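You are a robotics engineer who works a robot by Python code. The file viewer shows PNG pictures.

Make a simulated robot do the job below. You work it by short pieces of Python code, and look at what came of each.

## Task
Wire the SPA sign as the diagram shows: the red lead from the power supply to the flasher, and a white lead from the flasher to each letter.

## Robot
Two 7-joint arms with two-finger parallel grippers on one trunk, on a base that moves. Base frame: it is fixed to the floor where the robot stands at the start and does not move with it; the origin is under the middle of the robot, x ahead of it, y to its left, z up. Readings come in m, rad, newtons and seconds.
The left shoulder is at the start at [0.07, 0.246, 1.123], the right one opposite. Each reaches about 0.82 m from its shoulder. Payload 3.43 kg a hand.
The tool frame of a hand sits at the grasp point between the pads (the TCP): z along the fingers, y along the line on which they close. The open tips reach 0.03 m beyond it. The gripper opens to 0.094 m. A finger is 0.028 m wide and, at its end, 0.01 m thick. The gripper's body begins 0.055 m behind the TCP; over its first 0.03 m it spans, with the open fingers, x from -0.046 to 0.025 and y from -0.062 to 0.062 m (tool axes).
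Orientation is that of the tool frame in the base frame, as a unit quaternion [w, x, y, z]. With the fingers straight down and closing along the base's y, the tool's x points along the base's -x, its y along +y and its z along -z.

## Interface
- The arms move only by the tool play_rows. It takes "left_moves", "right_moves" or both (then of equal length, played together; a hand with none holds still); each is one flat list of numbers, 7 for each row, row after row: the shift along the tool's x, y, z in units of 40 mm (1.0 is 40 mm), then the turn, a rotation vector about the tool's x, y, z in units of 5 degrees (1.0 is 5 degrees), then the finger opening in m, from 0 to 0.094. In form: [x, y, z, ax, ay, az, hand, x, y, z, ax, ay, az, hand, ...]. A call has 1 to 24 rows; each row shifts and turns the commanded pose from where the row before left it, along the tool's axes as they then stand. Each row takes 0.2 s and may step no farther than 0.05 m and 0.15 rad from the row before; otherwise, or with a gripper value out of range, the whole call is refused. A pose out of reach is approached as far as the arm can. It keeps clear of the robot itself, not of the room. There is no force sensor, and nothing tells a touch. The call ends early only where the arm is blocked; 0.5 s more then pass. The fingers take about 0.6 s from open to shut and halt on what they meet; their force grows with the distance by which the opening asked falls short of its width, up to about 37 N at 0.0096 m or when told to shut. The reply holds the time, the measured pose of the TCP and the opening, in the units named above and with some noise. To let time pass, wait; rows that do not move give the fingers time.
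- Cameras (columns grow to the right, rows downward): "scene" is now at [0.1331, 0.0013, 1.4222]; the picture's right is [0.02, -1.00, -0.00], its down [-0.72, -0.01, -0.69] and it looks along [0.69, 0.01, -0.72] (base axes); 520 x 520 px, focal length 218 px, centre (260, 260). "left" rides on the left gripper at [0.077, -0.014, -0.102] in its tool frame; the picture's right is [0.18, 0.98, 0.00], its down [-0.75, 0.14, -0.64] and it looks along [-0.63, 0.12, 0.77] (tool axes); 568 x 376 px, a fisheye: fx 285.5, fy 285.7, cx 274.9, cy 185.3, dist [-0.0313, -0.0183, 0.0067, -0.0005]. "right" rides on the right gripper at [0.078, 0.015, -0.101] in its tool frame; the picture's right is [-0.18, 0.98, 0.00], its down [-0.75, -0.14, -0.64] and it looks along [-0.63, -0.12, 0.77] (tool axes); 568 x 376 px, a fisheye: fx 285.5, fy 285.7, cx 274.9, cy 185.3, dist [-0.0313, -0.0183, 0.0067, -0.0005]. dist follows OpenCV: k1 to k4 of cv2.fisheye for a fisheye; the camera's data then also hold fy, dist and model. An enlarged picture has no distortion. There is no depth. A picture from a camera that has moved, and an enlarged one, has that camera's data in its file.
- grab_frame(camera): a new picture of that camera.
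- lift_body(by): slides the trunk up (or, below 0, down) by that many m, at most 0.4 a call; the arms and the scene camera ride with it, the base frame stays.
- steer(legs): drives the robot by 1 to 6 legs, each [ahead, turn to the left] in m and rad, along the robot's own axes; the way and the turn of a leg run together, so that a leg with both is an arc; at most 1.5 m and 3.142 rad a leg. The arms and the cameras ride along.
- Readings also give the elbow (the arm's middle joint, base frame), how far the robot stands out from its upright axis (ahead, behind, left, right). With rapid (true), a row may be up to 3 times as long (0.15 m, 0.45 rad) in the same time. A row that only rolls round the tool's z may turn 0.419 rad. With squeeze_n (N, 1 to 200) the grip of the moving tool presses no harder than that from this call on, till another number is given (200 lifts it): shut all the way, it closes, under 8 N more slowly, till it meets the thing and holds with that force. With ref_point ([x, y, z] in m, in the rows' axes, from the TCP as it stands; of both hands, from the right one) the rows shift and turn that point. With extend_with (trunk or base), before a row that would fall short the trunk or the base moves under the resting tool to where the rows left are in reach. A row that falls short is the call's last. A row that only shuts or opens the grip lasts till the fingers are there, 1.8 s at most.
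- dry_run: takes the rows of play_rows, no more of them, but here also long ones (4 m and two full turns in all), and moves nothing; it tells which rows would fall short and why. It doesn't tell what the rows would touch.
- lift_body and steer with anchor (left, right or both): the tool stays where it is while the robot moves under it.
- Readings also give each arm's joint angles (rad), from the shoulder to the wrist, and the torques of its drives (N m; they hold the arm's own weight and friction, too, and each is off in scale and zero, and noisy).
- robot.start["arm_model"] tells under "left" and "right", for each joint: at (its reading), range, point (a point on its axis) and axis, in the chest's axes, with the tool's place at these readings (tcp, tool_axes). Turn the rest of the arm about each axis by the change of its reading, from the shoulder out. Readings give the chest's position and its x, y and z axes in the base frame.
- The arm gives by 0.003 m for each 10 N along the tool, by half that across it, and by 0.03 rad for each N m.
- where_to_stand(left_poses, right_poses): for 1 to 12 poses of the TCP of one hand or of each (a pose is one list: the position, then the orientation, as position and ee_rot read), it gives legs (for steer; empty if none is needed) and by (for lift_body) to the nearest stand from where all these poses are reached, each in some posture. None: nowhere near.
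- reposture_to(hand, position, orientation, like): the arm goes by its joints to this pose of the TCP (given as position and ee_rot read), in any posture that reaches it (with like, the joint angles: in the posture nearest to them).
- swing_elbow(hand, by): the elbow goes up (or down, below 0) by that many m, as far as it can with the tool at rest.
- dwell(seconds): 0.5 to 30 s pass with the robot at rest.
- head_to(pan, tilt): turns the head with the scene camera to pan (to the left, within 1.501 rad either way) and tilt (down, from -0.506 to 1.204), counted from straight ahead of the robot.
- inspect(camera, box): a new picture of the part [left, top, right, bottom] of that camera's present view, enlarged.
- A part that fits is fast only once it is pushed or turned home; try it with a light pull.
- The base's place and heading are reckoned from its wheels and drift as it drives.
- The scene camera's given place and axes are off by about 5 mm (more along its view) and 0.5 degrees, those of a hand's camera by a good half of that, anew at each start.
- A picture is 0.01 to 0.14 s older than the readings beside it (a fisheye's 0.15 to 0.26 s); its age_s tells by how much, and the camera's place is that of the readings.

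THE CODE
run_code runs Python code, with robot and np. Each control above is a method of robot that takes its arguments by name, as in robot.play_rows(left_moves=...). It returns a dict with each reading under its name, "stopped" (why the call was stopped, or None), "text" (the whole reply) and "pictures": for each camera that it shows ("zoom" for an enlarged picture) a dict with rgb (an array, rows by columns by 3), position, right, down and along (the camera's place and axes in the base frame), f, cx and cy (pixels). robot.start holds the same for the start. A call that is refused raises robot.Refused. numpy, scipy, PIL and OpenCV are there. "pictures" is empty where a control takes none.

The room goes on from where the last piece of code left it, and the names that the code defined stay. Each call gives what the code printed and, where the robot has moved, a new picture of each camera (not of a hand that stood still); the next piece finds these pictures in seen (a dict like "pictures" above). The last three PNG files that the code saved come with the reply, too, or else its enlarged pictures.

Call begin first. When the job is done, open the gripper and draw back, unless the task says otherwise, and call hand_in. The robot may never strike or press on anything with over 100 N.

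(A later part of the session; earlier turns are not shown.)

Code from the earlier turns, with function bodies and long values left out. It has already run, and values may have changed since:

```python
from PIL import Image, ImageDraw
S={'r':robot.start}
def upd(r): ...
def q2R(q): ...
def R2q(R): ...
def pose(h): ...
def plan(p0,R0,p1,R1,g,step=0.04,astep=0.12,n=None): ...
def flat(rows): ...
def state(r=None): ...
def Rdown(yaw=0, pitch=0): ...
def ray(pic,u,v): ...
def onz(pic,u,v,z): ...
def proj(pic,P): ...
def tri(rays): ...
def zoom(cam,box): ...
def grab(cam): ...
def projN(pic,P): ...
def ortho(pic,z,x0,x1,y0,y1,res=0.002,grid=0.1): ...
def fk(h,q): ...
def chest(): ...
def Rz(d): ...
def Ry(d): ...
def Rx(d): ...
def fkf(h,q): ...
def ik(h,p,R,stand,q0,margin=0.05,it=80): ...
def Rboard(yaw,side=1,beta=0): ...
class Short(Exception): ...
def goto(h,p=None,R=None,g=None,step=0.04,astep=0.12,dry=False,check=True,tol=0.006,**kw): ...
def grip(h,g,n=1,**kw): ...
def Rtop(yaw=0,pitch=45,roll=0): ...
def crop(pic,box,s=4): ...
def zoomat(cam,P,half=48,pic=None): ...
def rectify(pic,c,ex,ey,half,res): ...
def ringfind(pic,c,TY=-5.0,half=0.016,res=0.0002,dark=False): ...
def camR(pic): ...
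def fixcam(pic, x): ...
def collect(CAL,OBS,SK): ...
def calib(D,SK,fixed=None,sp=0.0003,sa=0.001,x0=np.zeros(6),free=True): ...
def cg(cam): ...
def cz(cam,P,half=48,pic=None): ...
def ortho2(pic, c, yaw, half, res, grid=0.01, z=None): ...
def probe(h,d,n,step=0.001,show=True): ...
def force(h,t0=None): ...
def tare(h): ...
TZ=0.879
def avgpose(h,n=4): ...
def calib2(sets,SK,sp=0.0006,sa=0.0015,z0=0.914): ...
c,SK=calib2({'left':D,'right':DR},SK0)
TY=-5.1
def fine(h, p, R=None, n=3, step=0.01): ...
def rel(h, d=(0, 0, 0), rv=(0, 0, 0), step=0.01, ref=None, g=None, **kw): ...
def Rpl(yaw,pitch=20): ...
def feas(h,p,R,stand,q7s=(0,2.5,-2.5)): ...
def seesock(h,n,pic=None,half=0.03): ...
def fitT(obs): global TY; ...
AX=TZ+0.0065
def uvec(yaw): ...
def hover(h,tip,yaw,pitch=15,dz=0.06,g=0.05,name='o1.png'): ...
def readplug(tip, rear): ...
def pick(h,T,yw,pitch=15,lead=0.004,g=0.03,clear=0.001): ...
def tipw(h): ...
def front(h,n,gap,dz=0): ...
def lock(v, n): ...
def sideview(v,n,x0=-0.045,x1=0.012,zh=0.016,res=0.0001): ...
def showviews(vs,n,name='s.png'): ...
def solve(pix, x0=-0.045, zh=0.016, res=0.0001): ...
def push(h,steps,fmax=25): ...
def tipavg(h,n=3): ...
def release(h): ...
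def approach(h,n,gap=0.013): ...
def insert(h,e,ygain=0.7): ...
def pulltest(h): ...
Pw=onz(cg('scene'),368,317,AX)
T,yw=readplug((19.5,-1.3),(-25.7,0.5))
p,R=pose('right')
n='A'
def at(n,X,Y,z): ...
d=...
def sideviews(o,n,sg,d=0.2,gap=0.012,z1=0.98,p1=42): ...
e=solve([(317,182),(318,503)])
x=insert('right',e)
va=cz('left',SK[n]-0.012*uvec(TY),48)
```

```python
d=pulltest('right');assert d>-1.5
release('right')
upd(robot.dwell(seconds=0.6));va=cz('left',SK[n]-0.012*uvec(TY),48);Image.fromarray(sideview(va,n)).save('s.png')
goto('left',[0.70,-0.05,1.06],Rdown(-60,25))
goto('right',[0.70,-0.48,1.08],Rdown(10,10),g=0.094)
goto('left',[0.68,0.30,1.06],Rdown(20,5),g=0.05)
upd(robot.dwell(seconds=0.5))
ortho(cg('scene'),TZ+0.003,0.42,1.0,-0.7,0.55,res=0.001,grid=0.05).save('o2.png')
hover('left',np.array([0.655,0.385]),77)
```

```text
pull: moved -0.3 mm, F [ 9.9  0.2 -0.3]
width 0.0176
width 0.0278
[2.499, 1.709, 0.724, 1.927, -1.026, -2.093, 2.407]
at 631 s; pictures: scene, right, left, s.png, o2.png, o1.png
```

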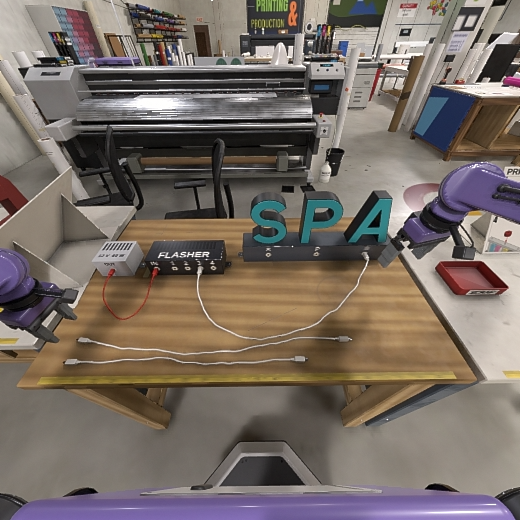

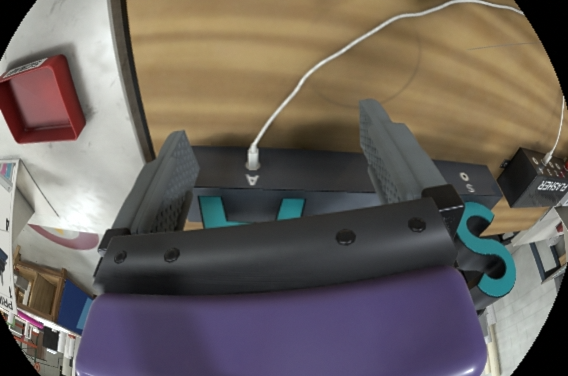

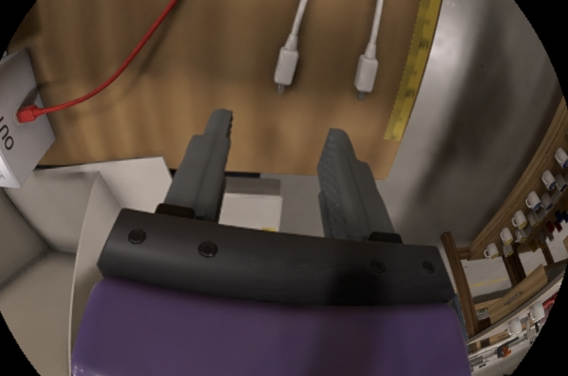

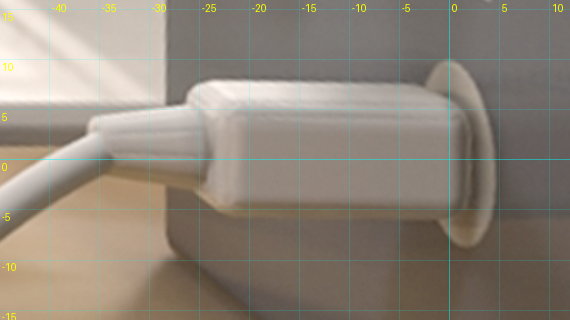

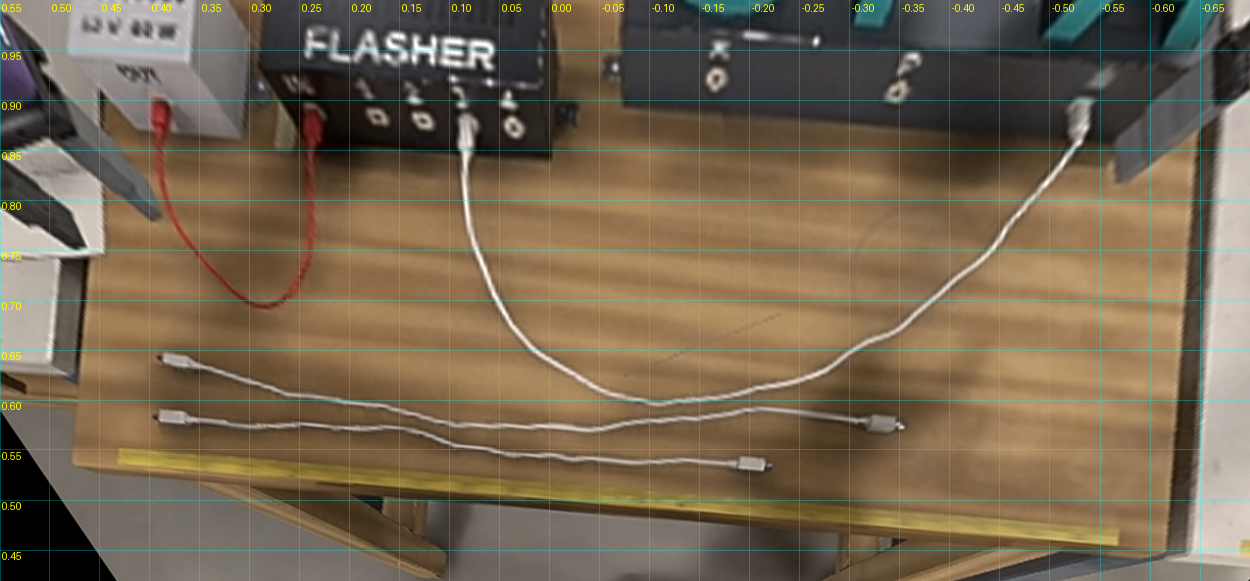

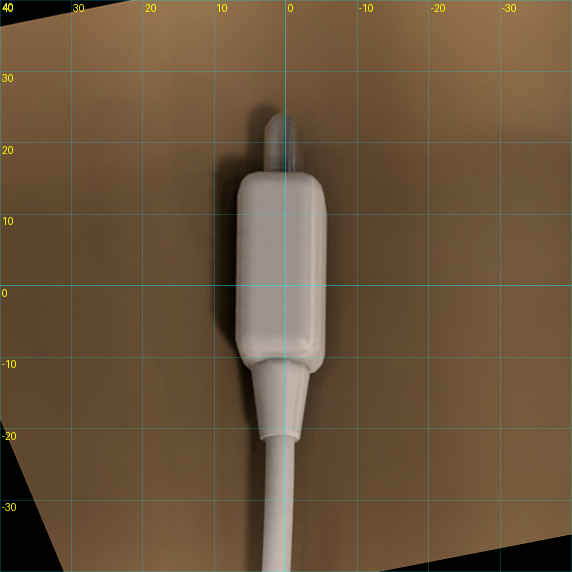

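```python
T,yw=readplug((24.2,0.4),(-21.3,0.9))
pick('left',T,yw)
p,R=pose('left')
goto('left',p+[0,-0.02,0.08],R,step=0.015)
goto('left',[0.74,0.22,1.04],Rdown(35,15),step=0.015,astep=0.08)
goto('left',[0.78,0.125,0.98],Rdown(0,15),step=0.015,astep=0.08)
n='2';approach('left',n)
goto('right',[0.70,-0.25,1.06],Rdown(40,25))
sideviews('right',n,1,d=0.18,z1=1.02,p1=30);print(tipavg('left',1))
```

```text
tip [0.6551 0.3872 0.8855] yaw 76.4 len 0.0455
force [-1.5  1.5  3. ]
err mm [-0.5 -0.4 -0.5]
width 0.0107
tip in tool [-0.0267  0.      0.0349]
2 match 0.95 shift mm [ 0.7 -0.3  0.1]
2 match 0.95 shift mm [-0.   0.2  0.3]
[-12.3835622   0.8457659   0.1989908]
at 653 s; pictures: scene, right, left, s.png
```

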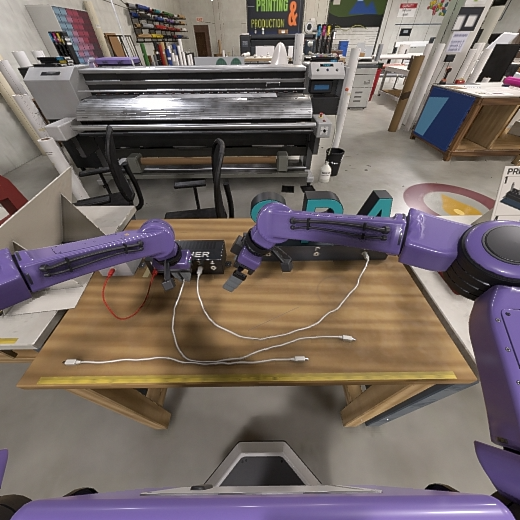

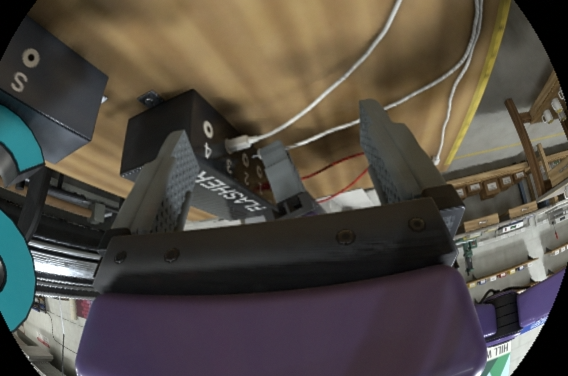

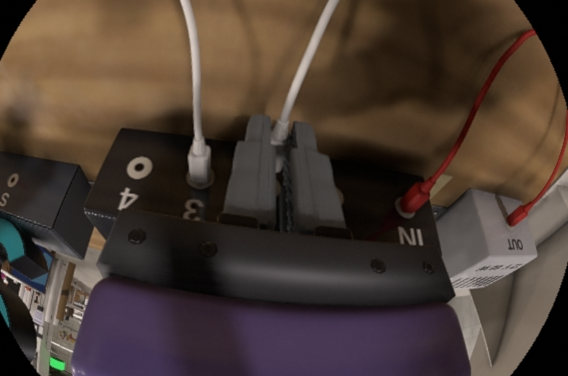

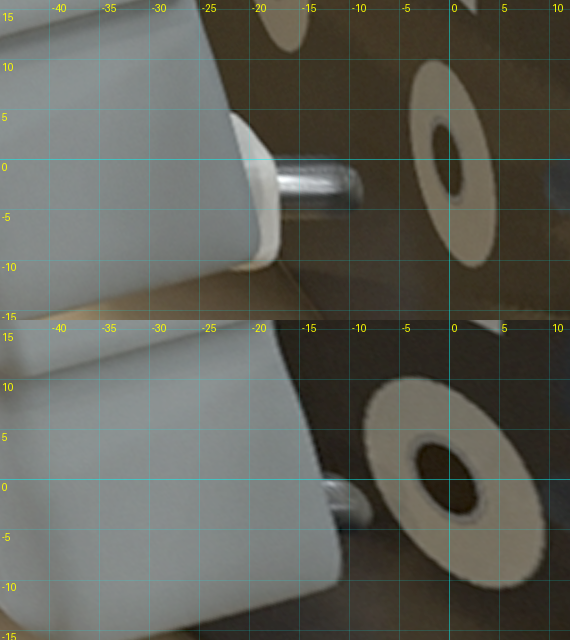

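```python
e=solve([(337,186),(338,503)])
x=insert('left',e);assert x>7.5
d=pulltest('left');assert d>-1.5
release('left')
upd(robot.dwell(seconds=0.6));va=cz('right',SK[n]-0.012*uvec(TY),48);Image.fromarray(sideview(va,n)).save('s.png')
goto('left',[0.72,0.15,1.07],Rdown(-40,15),g=0.094)
goto('right',[0.70,-0.25,1.06],Rdown(40,15))
goto('right',[0.64,-0.36,1.05],Rdown(-40,5),g=0.05)
Pw=onz(cg('scene'),355,338,AX);print(Pw)
```

```text
tip rel. socket (ahead,left,up) mm [-8.96 -0.34 -2.26] [0.0001, 0.0001]
cmd -2.0 depth -3.6 [ 0.4 -0.6] F [ 0.1 -0.  -0.1] 0.0107
cmd 0.0 depth -1.4 [-1.   1.1] F [ 0.8 -0.8 -0.5] 0.0107
cmd 2.0 depth -0.1 [0.1 2.2] F [-1.2  2.2  0.3] 0.0107
cmd 4.0 depth 0.9 [-0.   1.4] F [-2.4  2.7  1.9] 0.0107
cmd 6.0 depth 2.0 [1.1 1.4] F [-3.6  2.5  0.3] 0.0107
cmd 8.0 depth 2.9 [1.2 1.4] F [-5.9  2.1 -0.4] 0.0107
cmd 10.0 depth 2.9 [0.8 1.3] F [-7.9  1.7 -0.7] 0.0107
Traceback (most recent call last):
  File "code89", line 2, in <module>
    x=insert('left',e);assert x>7.5
                              ^^^^^
AssertionError
at 658 s; pictures: scene, left
```

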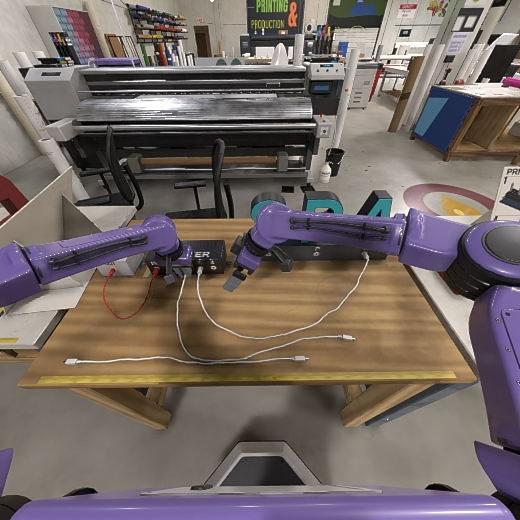

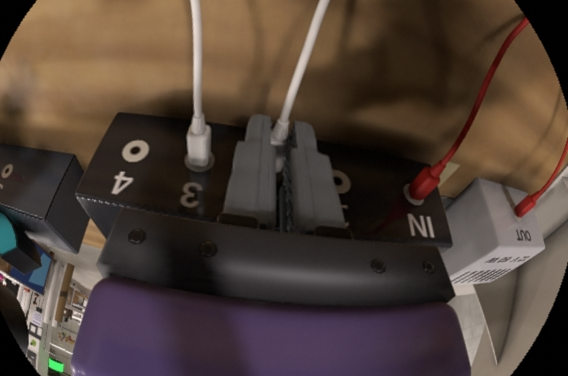

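```python
upd(robot.dwell(seconds=0.5));va=cz('right',SK[n]-0.012*uvec(TY),48);Image.fromarray(sideview(va,n)).save('s.png')
```

```text
at 659 s; pictures: scene, s.png
```

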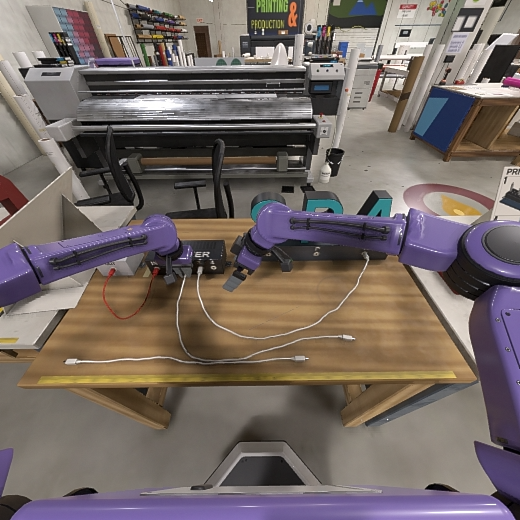

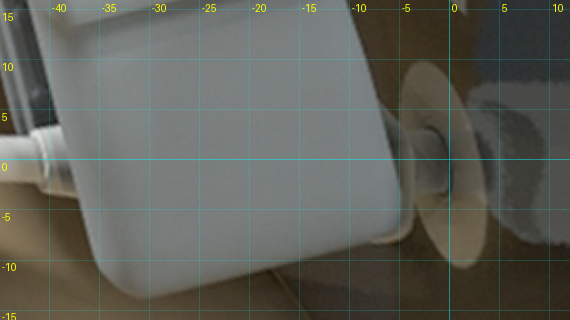

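```python
t0=tipavg('left',1)[0]
push('left',[1.5,1.5,1.5,1.5,1.5],fmax=20)
t1=tipavg('left',1)[0];S['over']=S['over']+7.5-(t1-t0);print(t1-t0,S['over'])
va=cz('right',SK[n]-0.012*uvec(TY),48);Image.fromarray(sideview(va,n)).save('s.png')
```

```text
step 1.5 tip mm [3.3 2.  1.2] F [-8.8  2.1 -1. ] w 0.0107
step 1.5 tip mm [ 5.5  1.2 -0.5] F [-6.2  2.   0.3] w 0.0107
step 1.5 tip mm [6.8 0.3 1.6] F [-8.5  2.2 -0.9] w 0.0107
step 1.5 tip mm [6.8 0.3 1.5] F [-11.5   2.2  -0.1] w 0.0107
step 1.5 tip mm [6.7 0.2 1.5] F [-14.6   3.1   0.3] w 0.0107
5.369709983662792 9.203341736846419
at 662 s; pictures: scene, left, s.png
```

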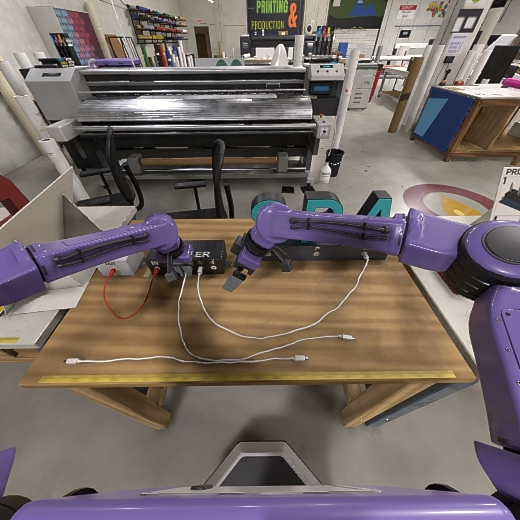

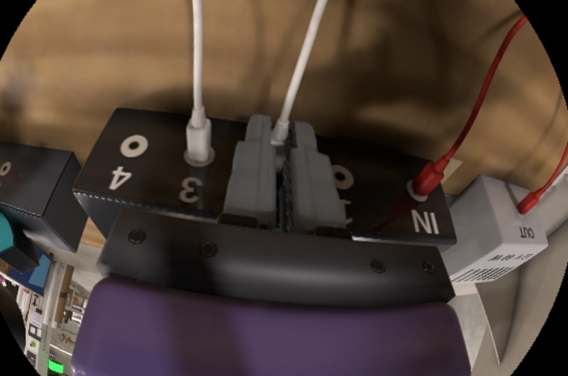

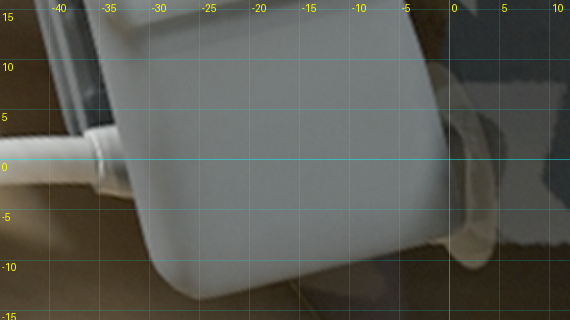

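```python
S['over']=7.2
d=pulltest('left');assert d>-1.5
release('left')
upd(robot.dwell(seconds=0.6));va=cz('right',SK[n]-0.012*uvec(TY),48);Image.fromarray(sideview(va,n)).save('s.png')
goto('left',[0.72,0.15,1.07],Rdown(-40,15),g=0.094)
goto('right',[0.70,-0.25,1.06],Rdown(40,15))
goto('right',[0.64,-0.36,1.05],Rdown(-40,5),g=0.05)
Pw=onz(cg('scene'),355,338,AX);print(Pw)
goto('right',[Pw[0],Pw[1],0.973],Rdown(-98,5),dry=True)
goto('right',[Pw[0],Pw[1]+0.036,0.913],Rdown(-98,20),dry=True)
```

```text
pull: moved -0.1 mm, F [ 7.4 -1.1  0.4]
width 0.0177
width 0.028
[ 0.57299066 -0.36206581  0.8855    ]
every row is in reach
every row is in reach
at 675 s; pictures: scene, right, left, s.png
```

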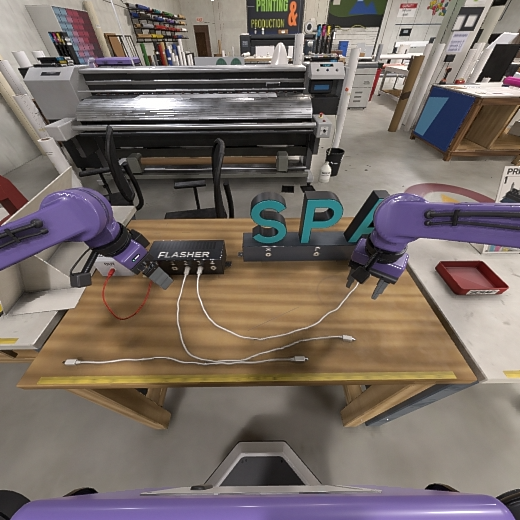

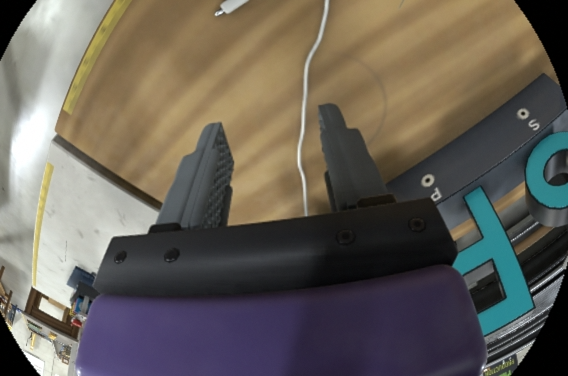

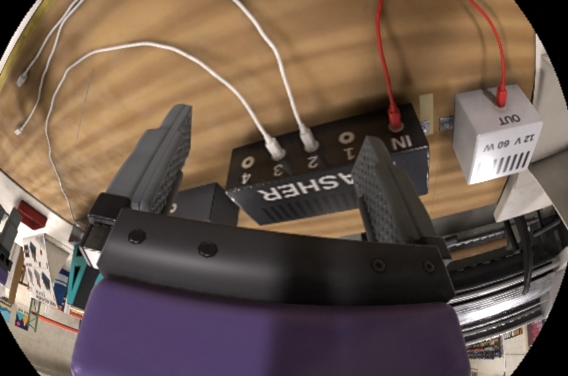

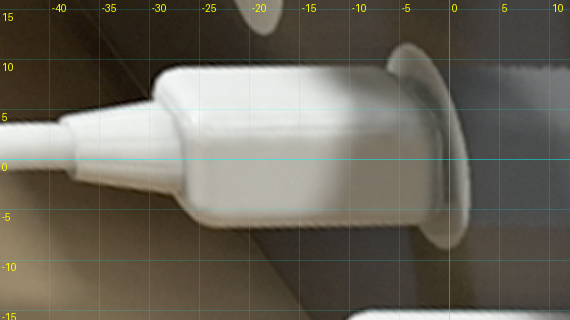

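```python
hover('right',np.array([0.577,-0.36]),-97);state()
```

```text
[2.773, 0.482, 0.208, 2.238, -0.627, -0.967, 2.581]
left [0.7179 0.1509 1.07  ] [ 0.125  0.338  0.932 -0.044] w 0.0939 elb [0.4396, 0.4165, 1.2223]
right [ 0.576  -0.3597  0.9736] [ 0.028  0.747  0.664 -0.033] w 0.05 elb [0.3576, -0.4634, 1.3894]
t 677.8 base [0.2066, -0.0677, -0.092] chest [0.2058, -0.0692, 1.1572]
at 678 s; pictures: scene, right, o1.png
```

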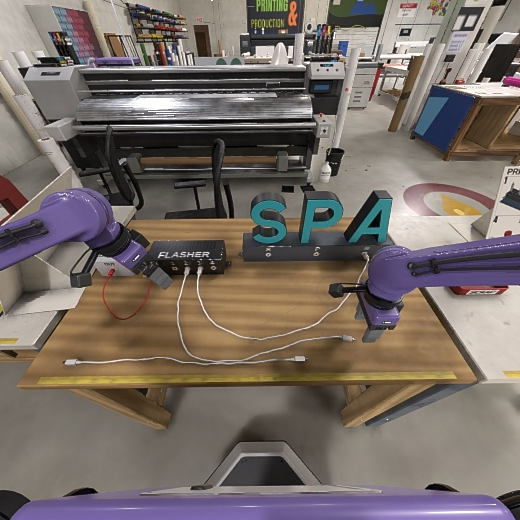

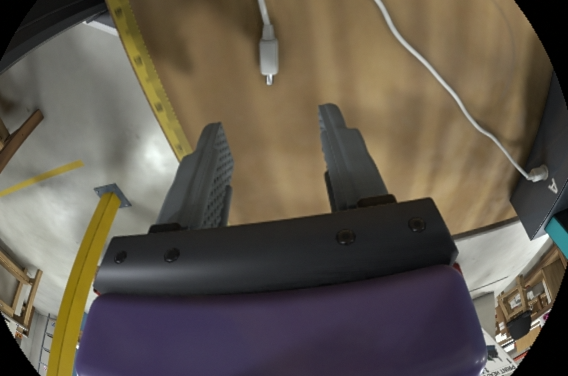

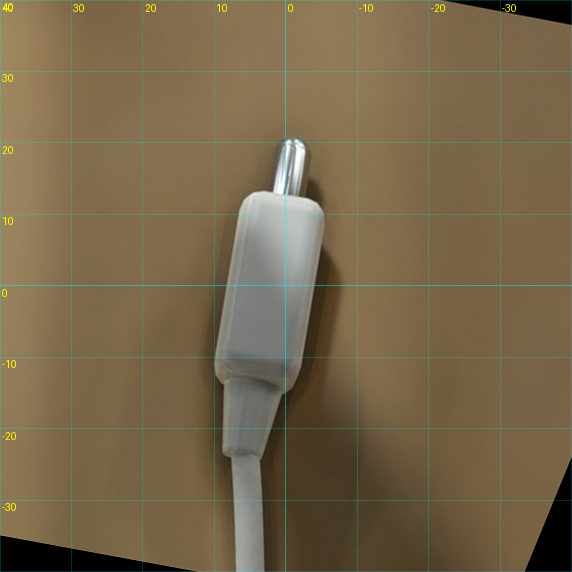

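```python
T,yw=readplug((20.6,-1.3),(-23.7,6.0))
pick('right',T,yw,pitch=20);print(S['r']['right_joint angles'])
p,R=pose('right')
goto('right',p+[0.01,0,0.05],R,step=0.015)
goto('right',[0.72,-0.33,0.97],Rdown(-50,20),step=0.015,astep=0.08);print(S['r']['right_joint angles'],S['r']['right_elbow'])
n='P';approach('right',n);print(S['r']['right_joint angles'],S['r']['right_elbow'])
goto('left',[0.70,-0.03,1.05],Rdown(-65,30))
sideviews('left',n,-1,d=0.19,z1=1.0,p1=36);print(tipavg('right',1))
```

```text
tip [ 0.5759 -0.3585  0.8855] yaw -106.4 len 0.0449
force [-0.5  0.6  0.8]
err mm [1.7 1.3 0.8]
width 0.011
tip in tool [-0.0264  0.      0.0396]
[2.546, -0.08, 0.246, 2.098, -0.405, -0.822, 2.752]
[2.484, 0.178, 0.353, 1.834, -0.78, -0.892, 1.941] [0.4437, -0.3795, 1.3684]
[2.105, 0.401, 0.62, 1.414, -0.909, -0.894, 0.967] [0.4885, -0.4424, 1.2765]
P match 0.69 shift mm [-2.2 -0.3 -1.2]
P match 0.93 shift mm [-0.7 -0.3 -0.6]
[-12.1759729    0.52606239   1.09203343]
at 700 s; pictures: scene, right, left, s.png
```

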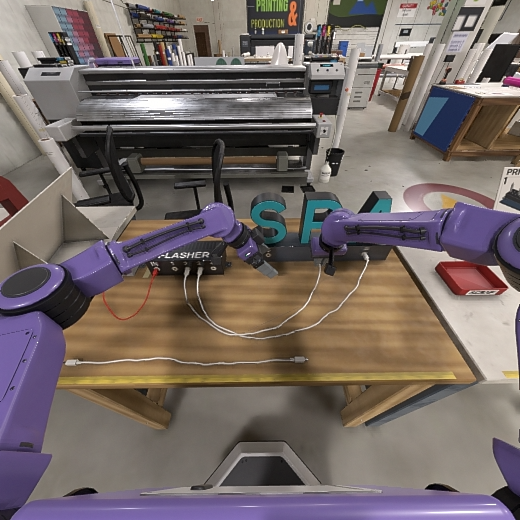

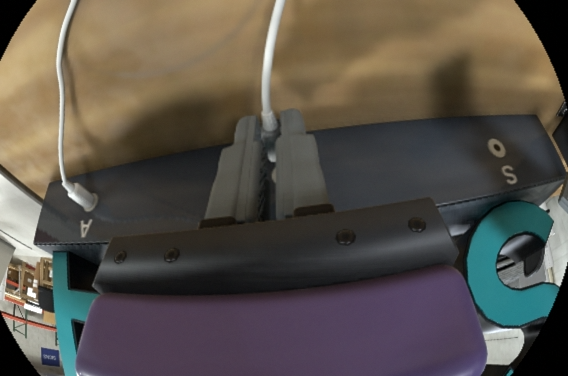

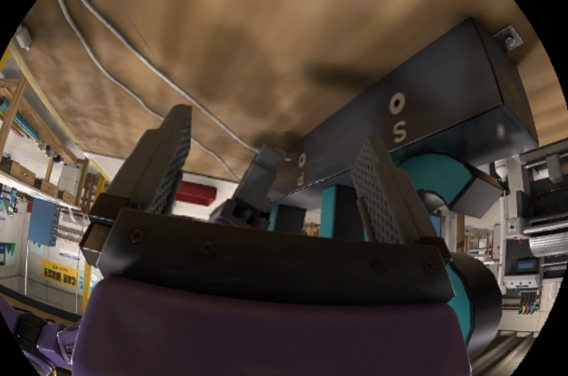

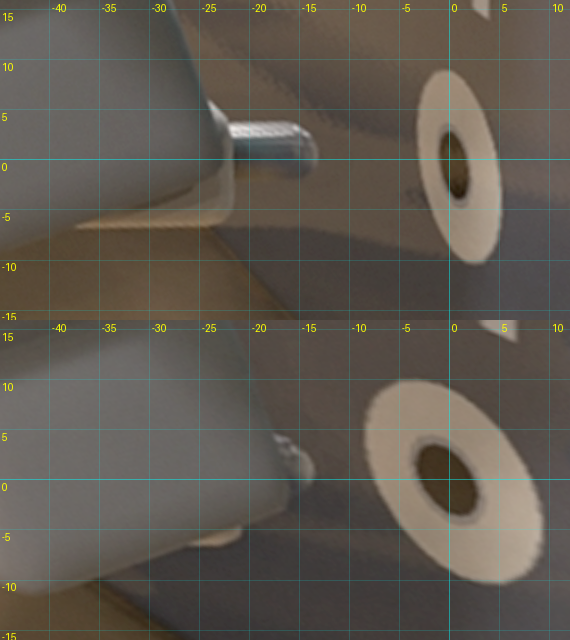

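```python
e=solve([(284,144),(280,464)])
def insert(h,e,ygain=0.7):
    u=uvec(TY);n=S['vn']
    rel(h,Rz(TY)@np.array([-e[0]-0.006,-e[1]*ygain,-e[2]]));t0=tipavg(h,1)[0]+6;rel(h,0.002*u);tare(h)
    t0=(t0+tipavg(h,1)[0]+4)/2;cmd=-4.0
    for s in[2,2,2,2,2,2,2,1.5,1.5,1.5,1.5,1.5]:
        rel(h,u*s*0.001);cmd+=s;f=Rz(-TY)@force(h);t=(Rz(-TY)@(tipw(h)-SK[n]))*1000;x=t[0]-t0
        print('cmd',cmd,'depth %.1f'%x,np.round(t[1:],1),'F',np.round(f,1),S['r'][h+'_gripper_width'])
        if np.linalg.norm(f)>22 or (x<2 and cmd-x>7):break
    S['over']=cmd-10;return x
x=insert('right',e)
upd(robot.dwell(seconds=0.5));va=cz('left',SK[n]-0.012*uvec(TY),48);Image.fromarray(sideview(va,n)).save('s.png')
```

```text
tip rel. socket (ahead,left,up) mm [-13.79  -0.79   1.25] [0.0, 0.0]
cmd -2.0 depth -1.0 [0.8 0.5] F [ 0.4  0.1 -0.4] 0.0109
cmd 0.0 depth 0.4 [1.5 2. ] F [ 0.8  0.3 -0.7] 0.0109
cmd 2.0 depth 1.1 [1.4 1.5] F [-0.8  0.2 -2.4] 0.0109
cmd 4.0 depth 1.2 [ 1.7 -0.2] F [ 0.3  2.9 -5.2] 0.0109
cmd 6.0 depth 2.8 [1.1 0.2] F [-4.4  1.3 -3.1] 0.0109
cmd 8.0 depth 3.3 [1.  0.5] F [-5.6  1.1 -2.8] 0.0109
cmd 10.0 depth 5.3 [1.5 0.9] F [-9.   0.6 -1. ] 0.0109
cmd 11.5 depth 5.8 [1.4 0.9] F [-8.5  0.5 -1.6] 0.0109
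cmd 13.0 depth 9.8 [0.6 0.6] F [-8.   0.4 -1.1] 0.0109
cmd 14.5 depth 9.3 [-0.  -0.2] F [-8.1  2.4 -2.9] 0.0109
cmd 16.0 depth 9.3 [-0.1 -0.1] F [-12.7   0.4  -2. ] 0.0109
cmd 17.5 depth 9.2 [-0.1 -0.3] F [-14.6   0.1  -2.5] 0.0109
at 709 s; pictures: scene, right, s.png
```

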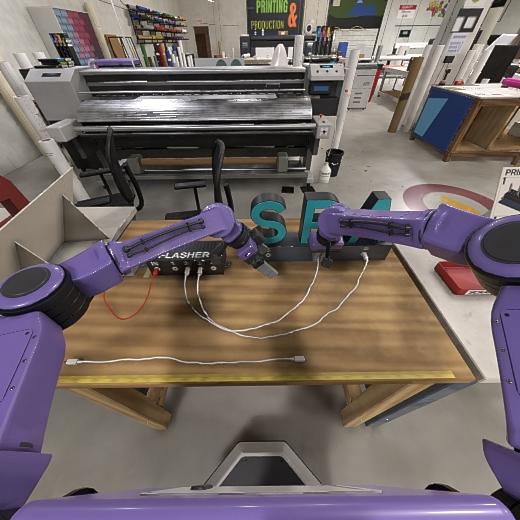

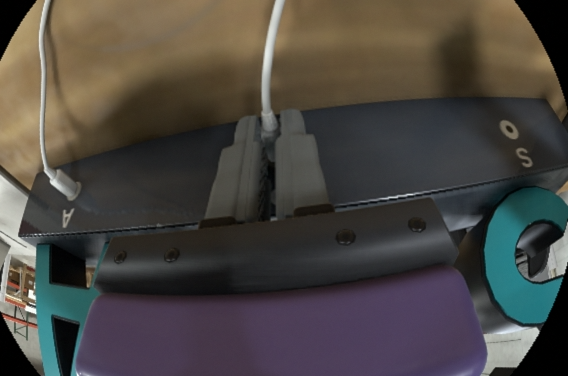

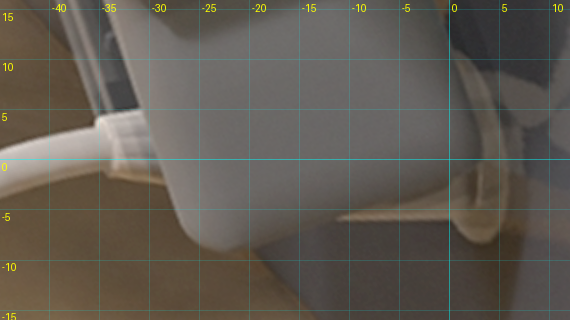

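```python
d=pulltest('right');assert d>-1.5
release('right')
upd(robot.dwell(seconds=0.6));va=cz('left',SK[n]-0.012*uvec(TY),48);Image.fromarray(sideview(va,n)).save('s.png')
goto('left',[0.70,-0.02,1.07],Rdown(-60,25))
goto('right',[0.70,-0.42,1.08],Rdown(10,10),g=0.094)
goto('left',[0.66,0.30,1.06],Rdown(20,5),g=0.05)
hover('left',np.array([0.595,0.39]),85)
```

```text
pull: moved 0.1 mm, F [ 6.1 -1.3  1. ]
width 0.0179
width 0.0279
[2.232, 1.934, 1.042, 2.126, -0.993, -2.244, 2.599]
at 724 s; pictures: scene, right, left, s.png, o1.png
```

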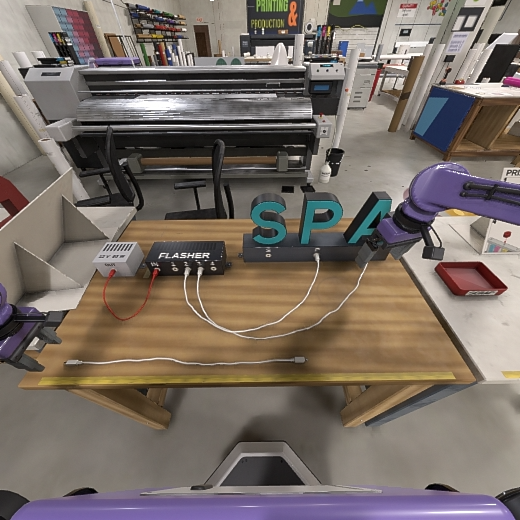

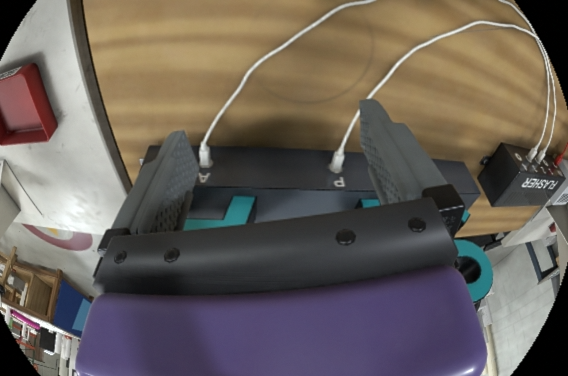

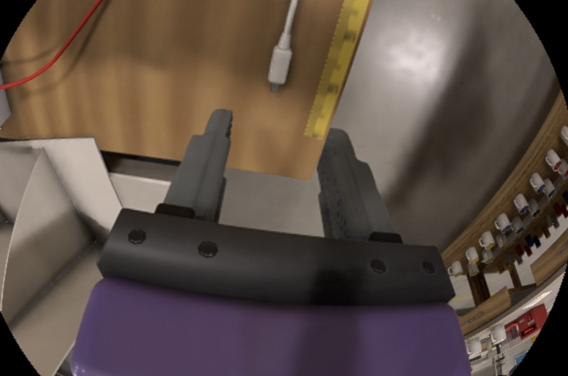

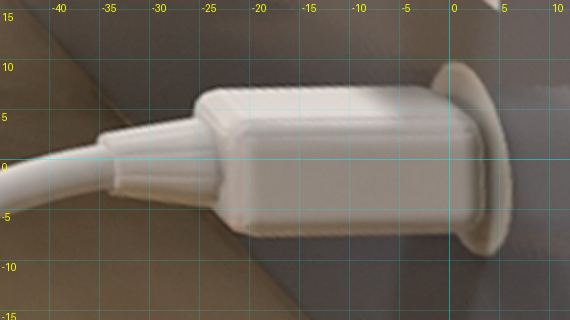

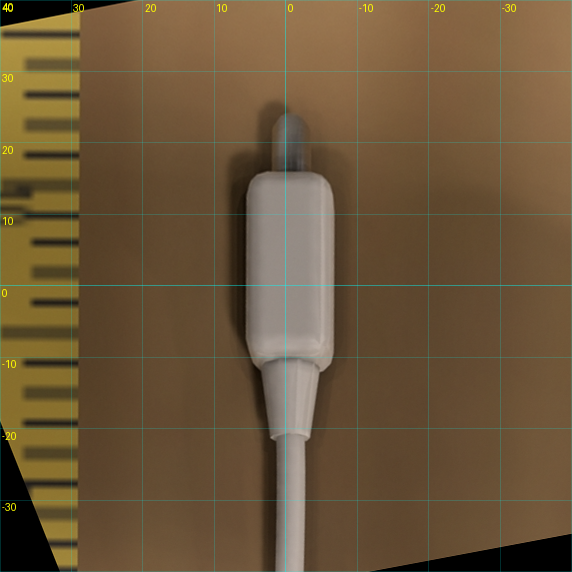

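```python
T,yw=readplug((24.2,-0.8),(-21.3,-0.6))
pick('left',T,yw)
p,R=pose('left')
goto('left',p+[0.02,-0.02,0.08],R,step=0.015)
goto('left',[0.74,0.26,1.13],Rdown(45,15),step=0.015,astep=0.08)
goto('left',[0.81,0.20,1.15],Rdown(20,15),step=0.015,astep=0.08)
goto('left',[0.79,0.17,0.98],Rdown(0,15),step=0.015,astep=0.08)
n='1';approach('left',n)
goto('right',[0.70,-0.22,1.06],Rdown(40,25))
sideviews('right',n,1,d=0.19,z1=1.02,p1=30);print(tipavg('left',1))
```

```text
tip [0.596  0.3921 0.8855] yaw 84.7 len 0.0455
force [-1.4  0.2  1.5]
err mm [-0.3 -0.1 -0.3]
width 0.0107
tip in tool [-0.0266  0.      0.0348]
1 match 0.95 shift mm [ 0.6 -0.8 -0.9]
1 match 0.98 shift mm [ 0.2 -0.2 -0. ]
[-1.32559878e+01 -4.13246675e-03  1.77501311e-02]
at 751 s; pictures: scene, right, left, s.png
```

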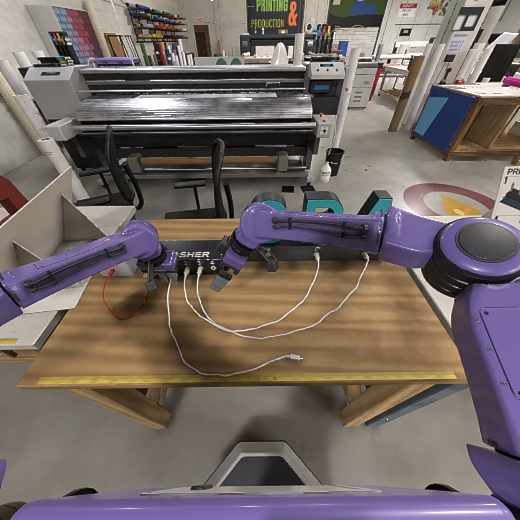

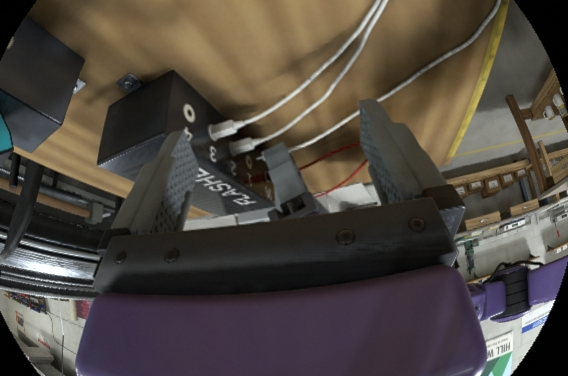

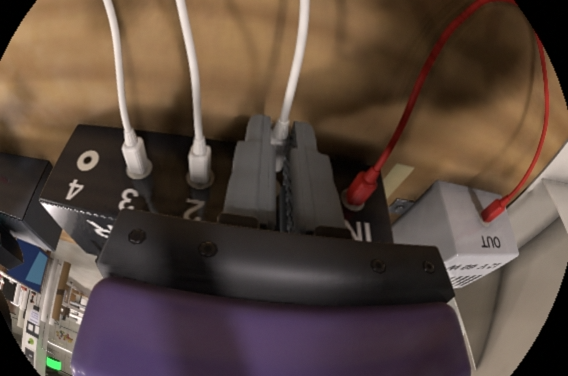

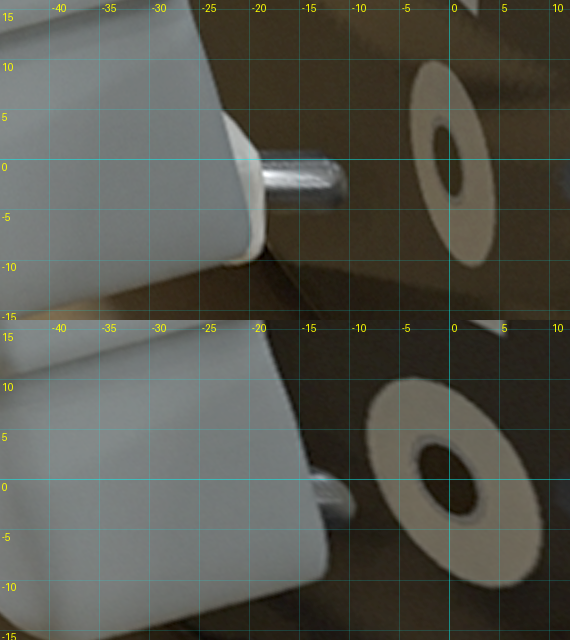

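```python
e=solve([(322,181),(322,498)])
x=insert('left',e)
upd(robot.dwell(seconds=0.5));va=cz('right',SK[n]-0.012*uvec(TY),48);Image.fromarray(sideview(va,n)).save('s.png')
```

```text
tip rel. socket (ahead,left,up) mm [-10.38  -0.14  -1.88] [0.0001, 0.0001]
cmd -2.0 depth -1.9 [-0.1  3.3] F [ 1.6 -0.2 -0.8] 0.0107
cmd 0.0 depth 0.1 [0.2 3. ] F [ 0.3 -0.2 -0.3] 0.0107
cmd 2.0 depth 1.7 [1.3 1.8] F [-0.1  0.7 -2. ] 0.0107
cmd 4.0 depth 2.6 [-0.5  1.9] F [-0.7  1.3 -2.7] 0.0107
cmd 6.0 depth 2.5 [-0.6  2. ] F [-3.1  2.2 -2.1] 0.0107
cmd 8.0 depth 5.6 [0.3 2.2] F [-3.4  0.7 -3.7] 0.0107
cmd 10.0 depth 5.6 [-0.1  2.3] F [-7.1  2.2 -2.8] 0.0107
cmd 11.5 depth 7.4 [0.8 0.5] F [-8.9  2.8 -3. ] 0.0107
cmd 13.0 depth 9.0 [-0.9  1.9] F [-5.3  2.1 -4.1] 0.0107
cmd 14.5 depth 9.9 [0.5 1.8] F [-6.1  2.  -3.9] 0.0107
cmd 16.0 depth 10.0 [0.5 1.8] F [-8.2  2.  -5.2] 0.0107
cmd 17.5 depth 10.0 [0.5 1.8] F [-12.9   2.2  -5.2] 0.0107
at 761 s; pictures: scene, left, s.png
```

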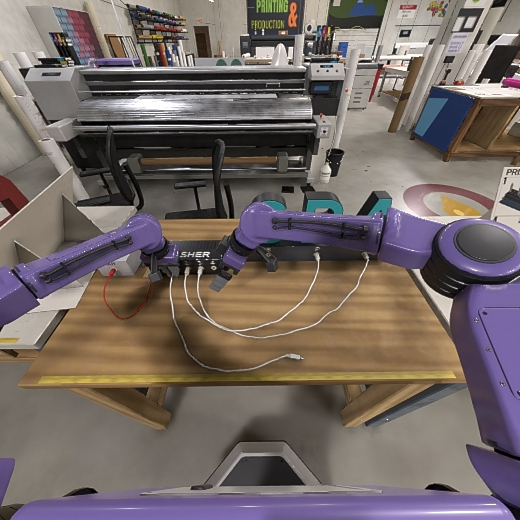

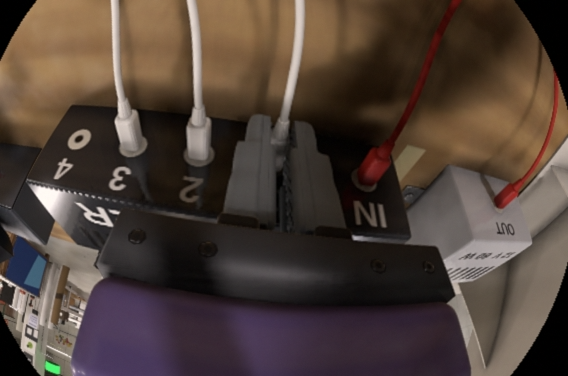

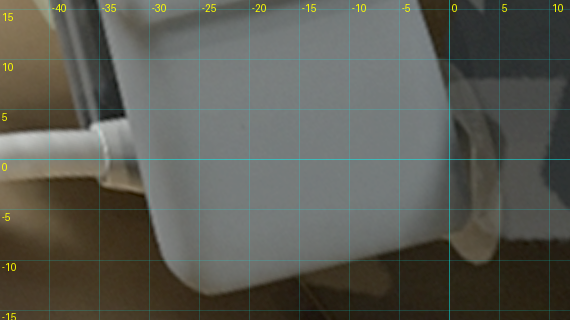

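```python
d=pulltest('left');assert d>-1.5
release('left')
upd(robot.dwell(seconds=0.6));va=cz('right',SK[n]-0.012*uvec(TY),48);Image.fromarray(sideview(va,n)).save('s.png')
goto('right',[0.70,-0.25,1.07],Rdown(45,20))
goto('right',[0.68,-0.50,1.08],Rdown(35,15))
goto('left',[0.70,0.05,1.06],Rdown(-40,15),g=0.05)
goto('left',[0.875,-0.163,0.942],Rdown(TY,20),dry=True)
Pw=onz(cg('scene'),303,358,AX);print(Pw)
hover('left',Pw+[0.004,0,0],-108);state()
```

```text
pull: moved 1.1 mm, F [ 7.5 -0.3  0.4]
width 0.0178
width 0.0277
every row is in reach
[ 0.53372617 -0.20920525  0.8855    ]
[1.669, 0.087, 1.52, 1.778, -0.953, -1.709, 0.419]
left [ 0.5396 -0.2103  0.9734] [ 0.025  0.807  0.589 -0.036] w 0.0499 elb [0.5862, 0.1409, 1.1828]
right [ 0.6776 -0.5014  1.0822] [ 0.123 -0.298  0.946  0.036] w 0.0943 elb [0.3115, -0.5949, 1.2278]
t 775.8 base [0.2066, -0.0677, -0.092] chest [0.2046, -0.0695, 1.1531]
at 776 s; pictures: scene, right, left, s.png, o1.png
```

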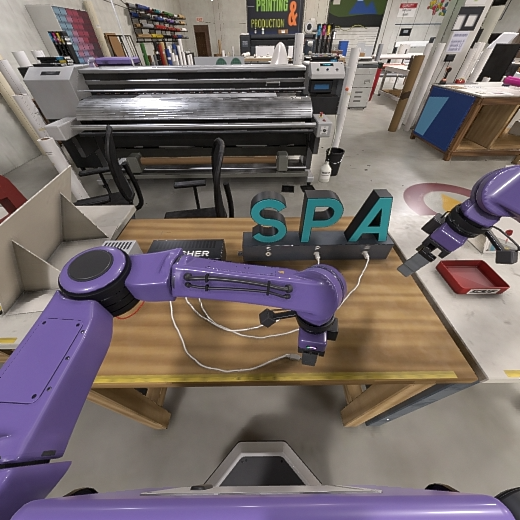

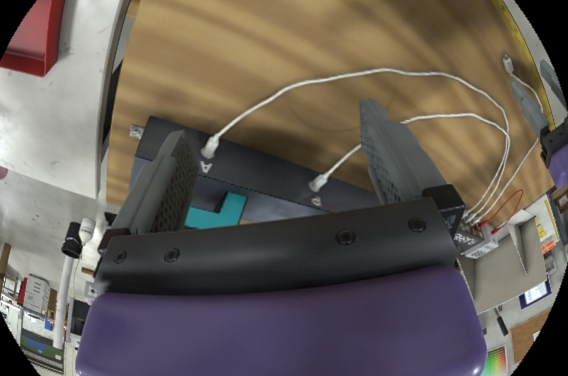

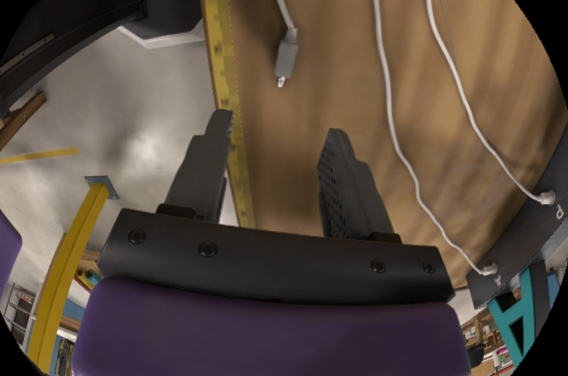

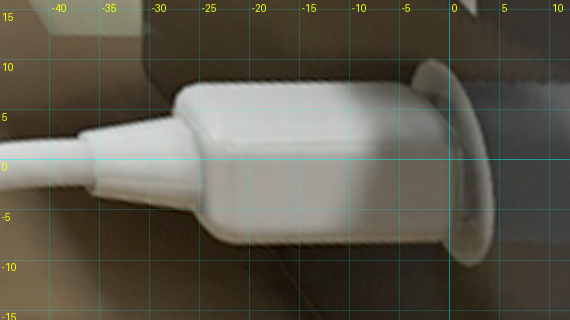

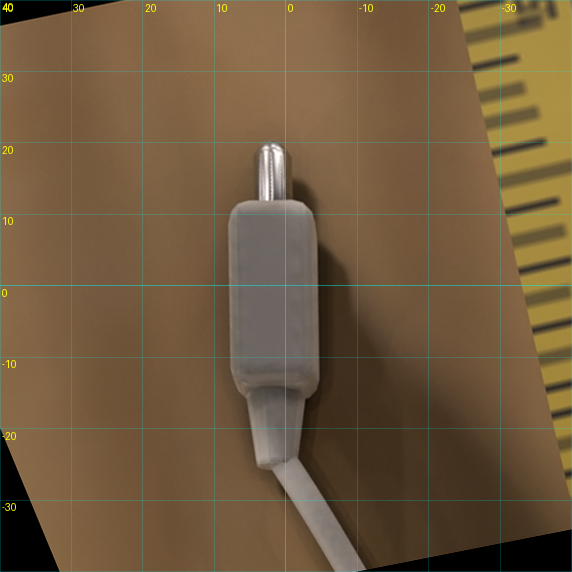

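```python
T,yw=readplug((20,1.9),(-25,1.2))
pick('left',T,yw,pitch=20)
p,R=pose('left')
goto('left',p+[0.01,0,0.06],R,step=0.015)
goto('left',[0.70,-0.17,0.99],Rdown(-55,20),step=0.015,astep=0.08)
n='S';approach('left',n);print(S['r']['left_joint angles'])
sideviews('right',n,1,d=0.20,z1=1.0,p1=36);print(tipavg('left',1))
```

```text
tip [ 0.5402 -0.2079  0.8855] yaw -107.1 len 0.045
force [ 0.5 -1.   0.1]
err mm [ 0.4  0.6 -0.1]
width 0.0107
tip in tool [-0.0255  0.      0.0385]
[1.581, 0.0, 1.415, 0.941, -1.333, -1.489, 1.433]
S match 0.93 shift mm [ 0.3 -0.8 -1.5]
S match 0.95 shift mm [-0.4  0.2 -0.4]
[-12.76014845  -0.71254149   0.64133362]
at 796 s; pictures: scene, right, left, s.png
```

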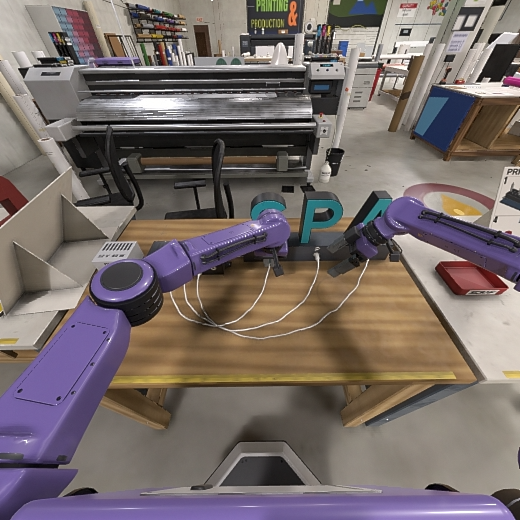

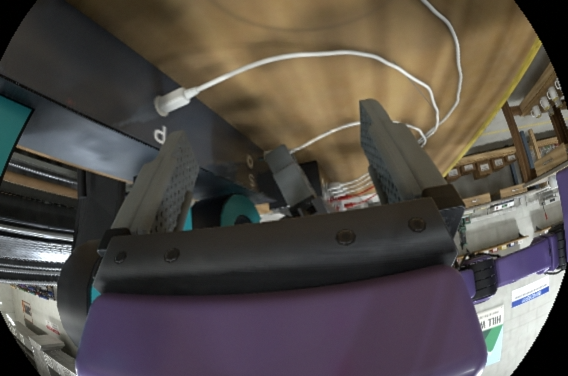

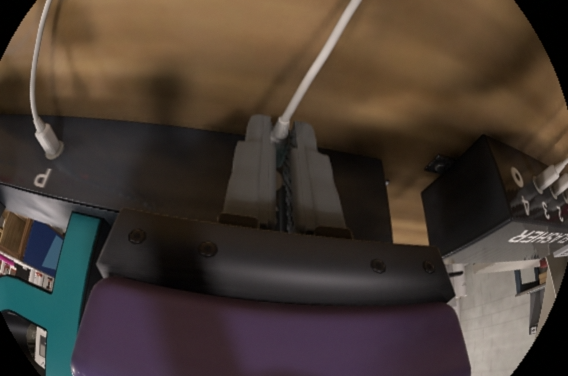

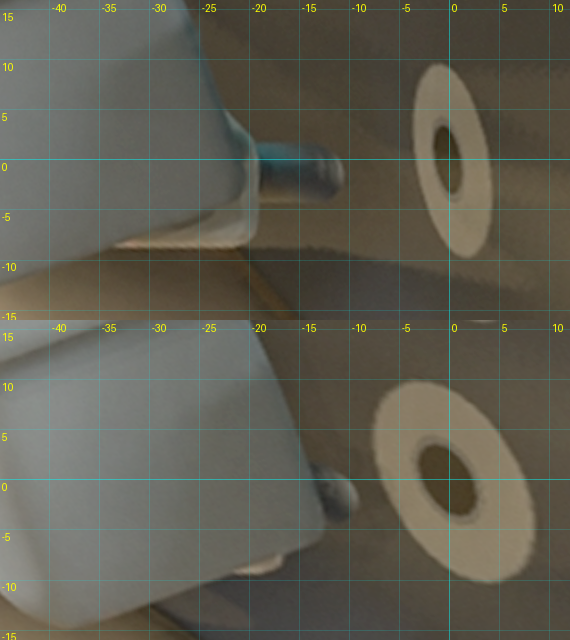

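```python
e=solve([(318,171),(326,492)])
x=insert('left',e)
upd(robot.dwell(seconds=0.5));va=cz('right',SK[n]-0.012*uvec(TY),48);Image.fromarray(sideview(va,n)).save('s.png')
```

```text
tip rel. socket (ahead,left,up) mm [-11.38  -1.74  -0.36] [0.0, 0.0]
cmd -2.0 depth -2.3 [1.1 1.1] F [-0.2  0.3 -0.1] 0.0107
cmd 0.0 depth 0.0 [0.9 1.7] F [ 0.4 -0.3 -0.7] 0.0107
cmd 2.0 depth 0.2 [1.3 3. ] F [ 0.6 -0.7 -1. ] 0.0107
cmd 4.0 depth 1.6 [1.7 1.9] F [-2.4  0.4 -0.5] 0.0107
cmd 6.0 depth 3.3 [1.7 0.7] F [-3.   0.1 -0.9] 0.0107
cmd 8.0 depth 4.4 [2.3 1.3] F [-6.3  1.4 -0.8] 0.0107
cmd 10.0 depth 4.9 [2.2 1.3] F [-8.4  2.3  0.9] 0.0107
cmd 11.5 depth 6.6 [1.5 0.8] F [-10.    2.3  -0.9] 0.0107
cmd 13.0 depth 9.1 [1.8 1.1] F [-6.9  1.3 -1.8] 0.0107
cmd 14.5 depth 10.3 [1.3 0.3] F [-9.4  2.  -0.8] 0.0107
cmd 16.0 depth 10.4 [1.4 0.4] F [-11.    2.4  -1.7] 0.0107
cmd 17.5 depth 10.4 [1.3 0.4] F [-17.2   3.7  -2.3] 0.0107
at 805 s; pictures: scene, left, s.png
```

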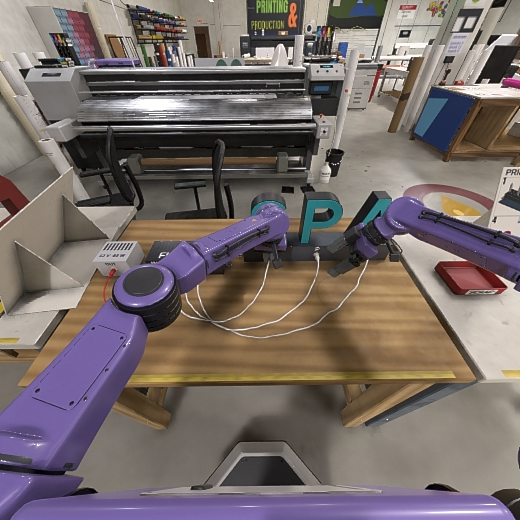

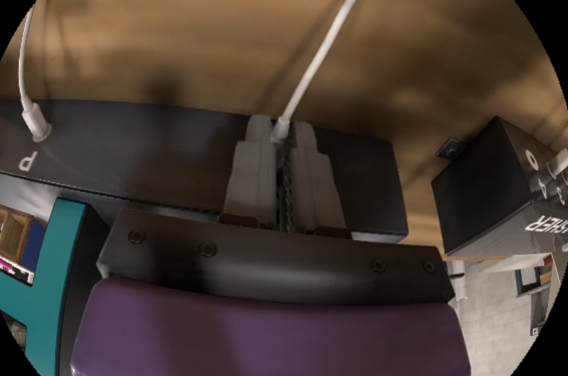

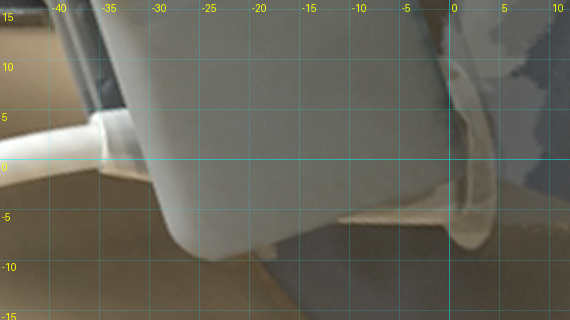

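```python
d=pulltest('left');assert d>-1.5
release('left')
upd(robot.dwell(seconds=0.6));va=cz('right',SK[n]-0.012*uvec(TY),48);Image.fromarray(sideview(va,n)).save('s.png')
goto('right',[0.66,-0.45,1.08],Rdown(40,15))
goto('left',[0.74,-0.05,1.08],Rdown(-20,10))
goto('left',[0.66,0.20,1.15],Rdown(-10,-5),g=0.094);upd(robot.dwell(seconds=0.6))
ortho(cg('scene'),TZ+0.003,0.42,1.0,-0.7,0.55,res=0.001,grid=0.05).save('o2.png')
ortho(cg('left'),TZ+0.003,0.55,0.95,-0.15,0.5,res=0.0007,grid=0.05).save('o1.png')
```

```text
pull: moved -0.1 mm, F [ 9.5 -3.4 -1.2]
width 0.0178
width 0.0276
at 817 s; pictures: scene, right, left, s.png, o2.png, o1.png
```

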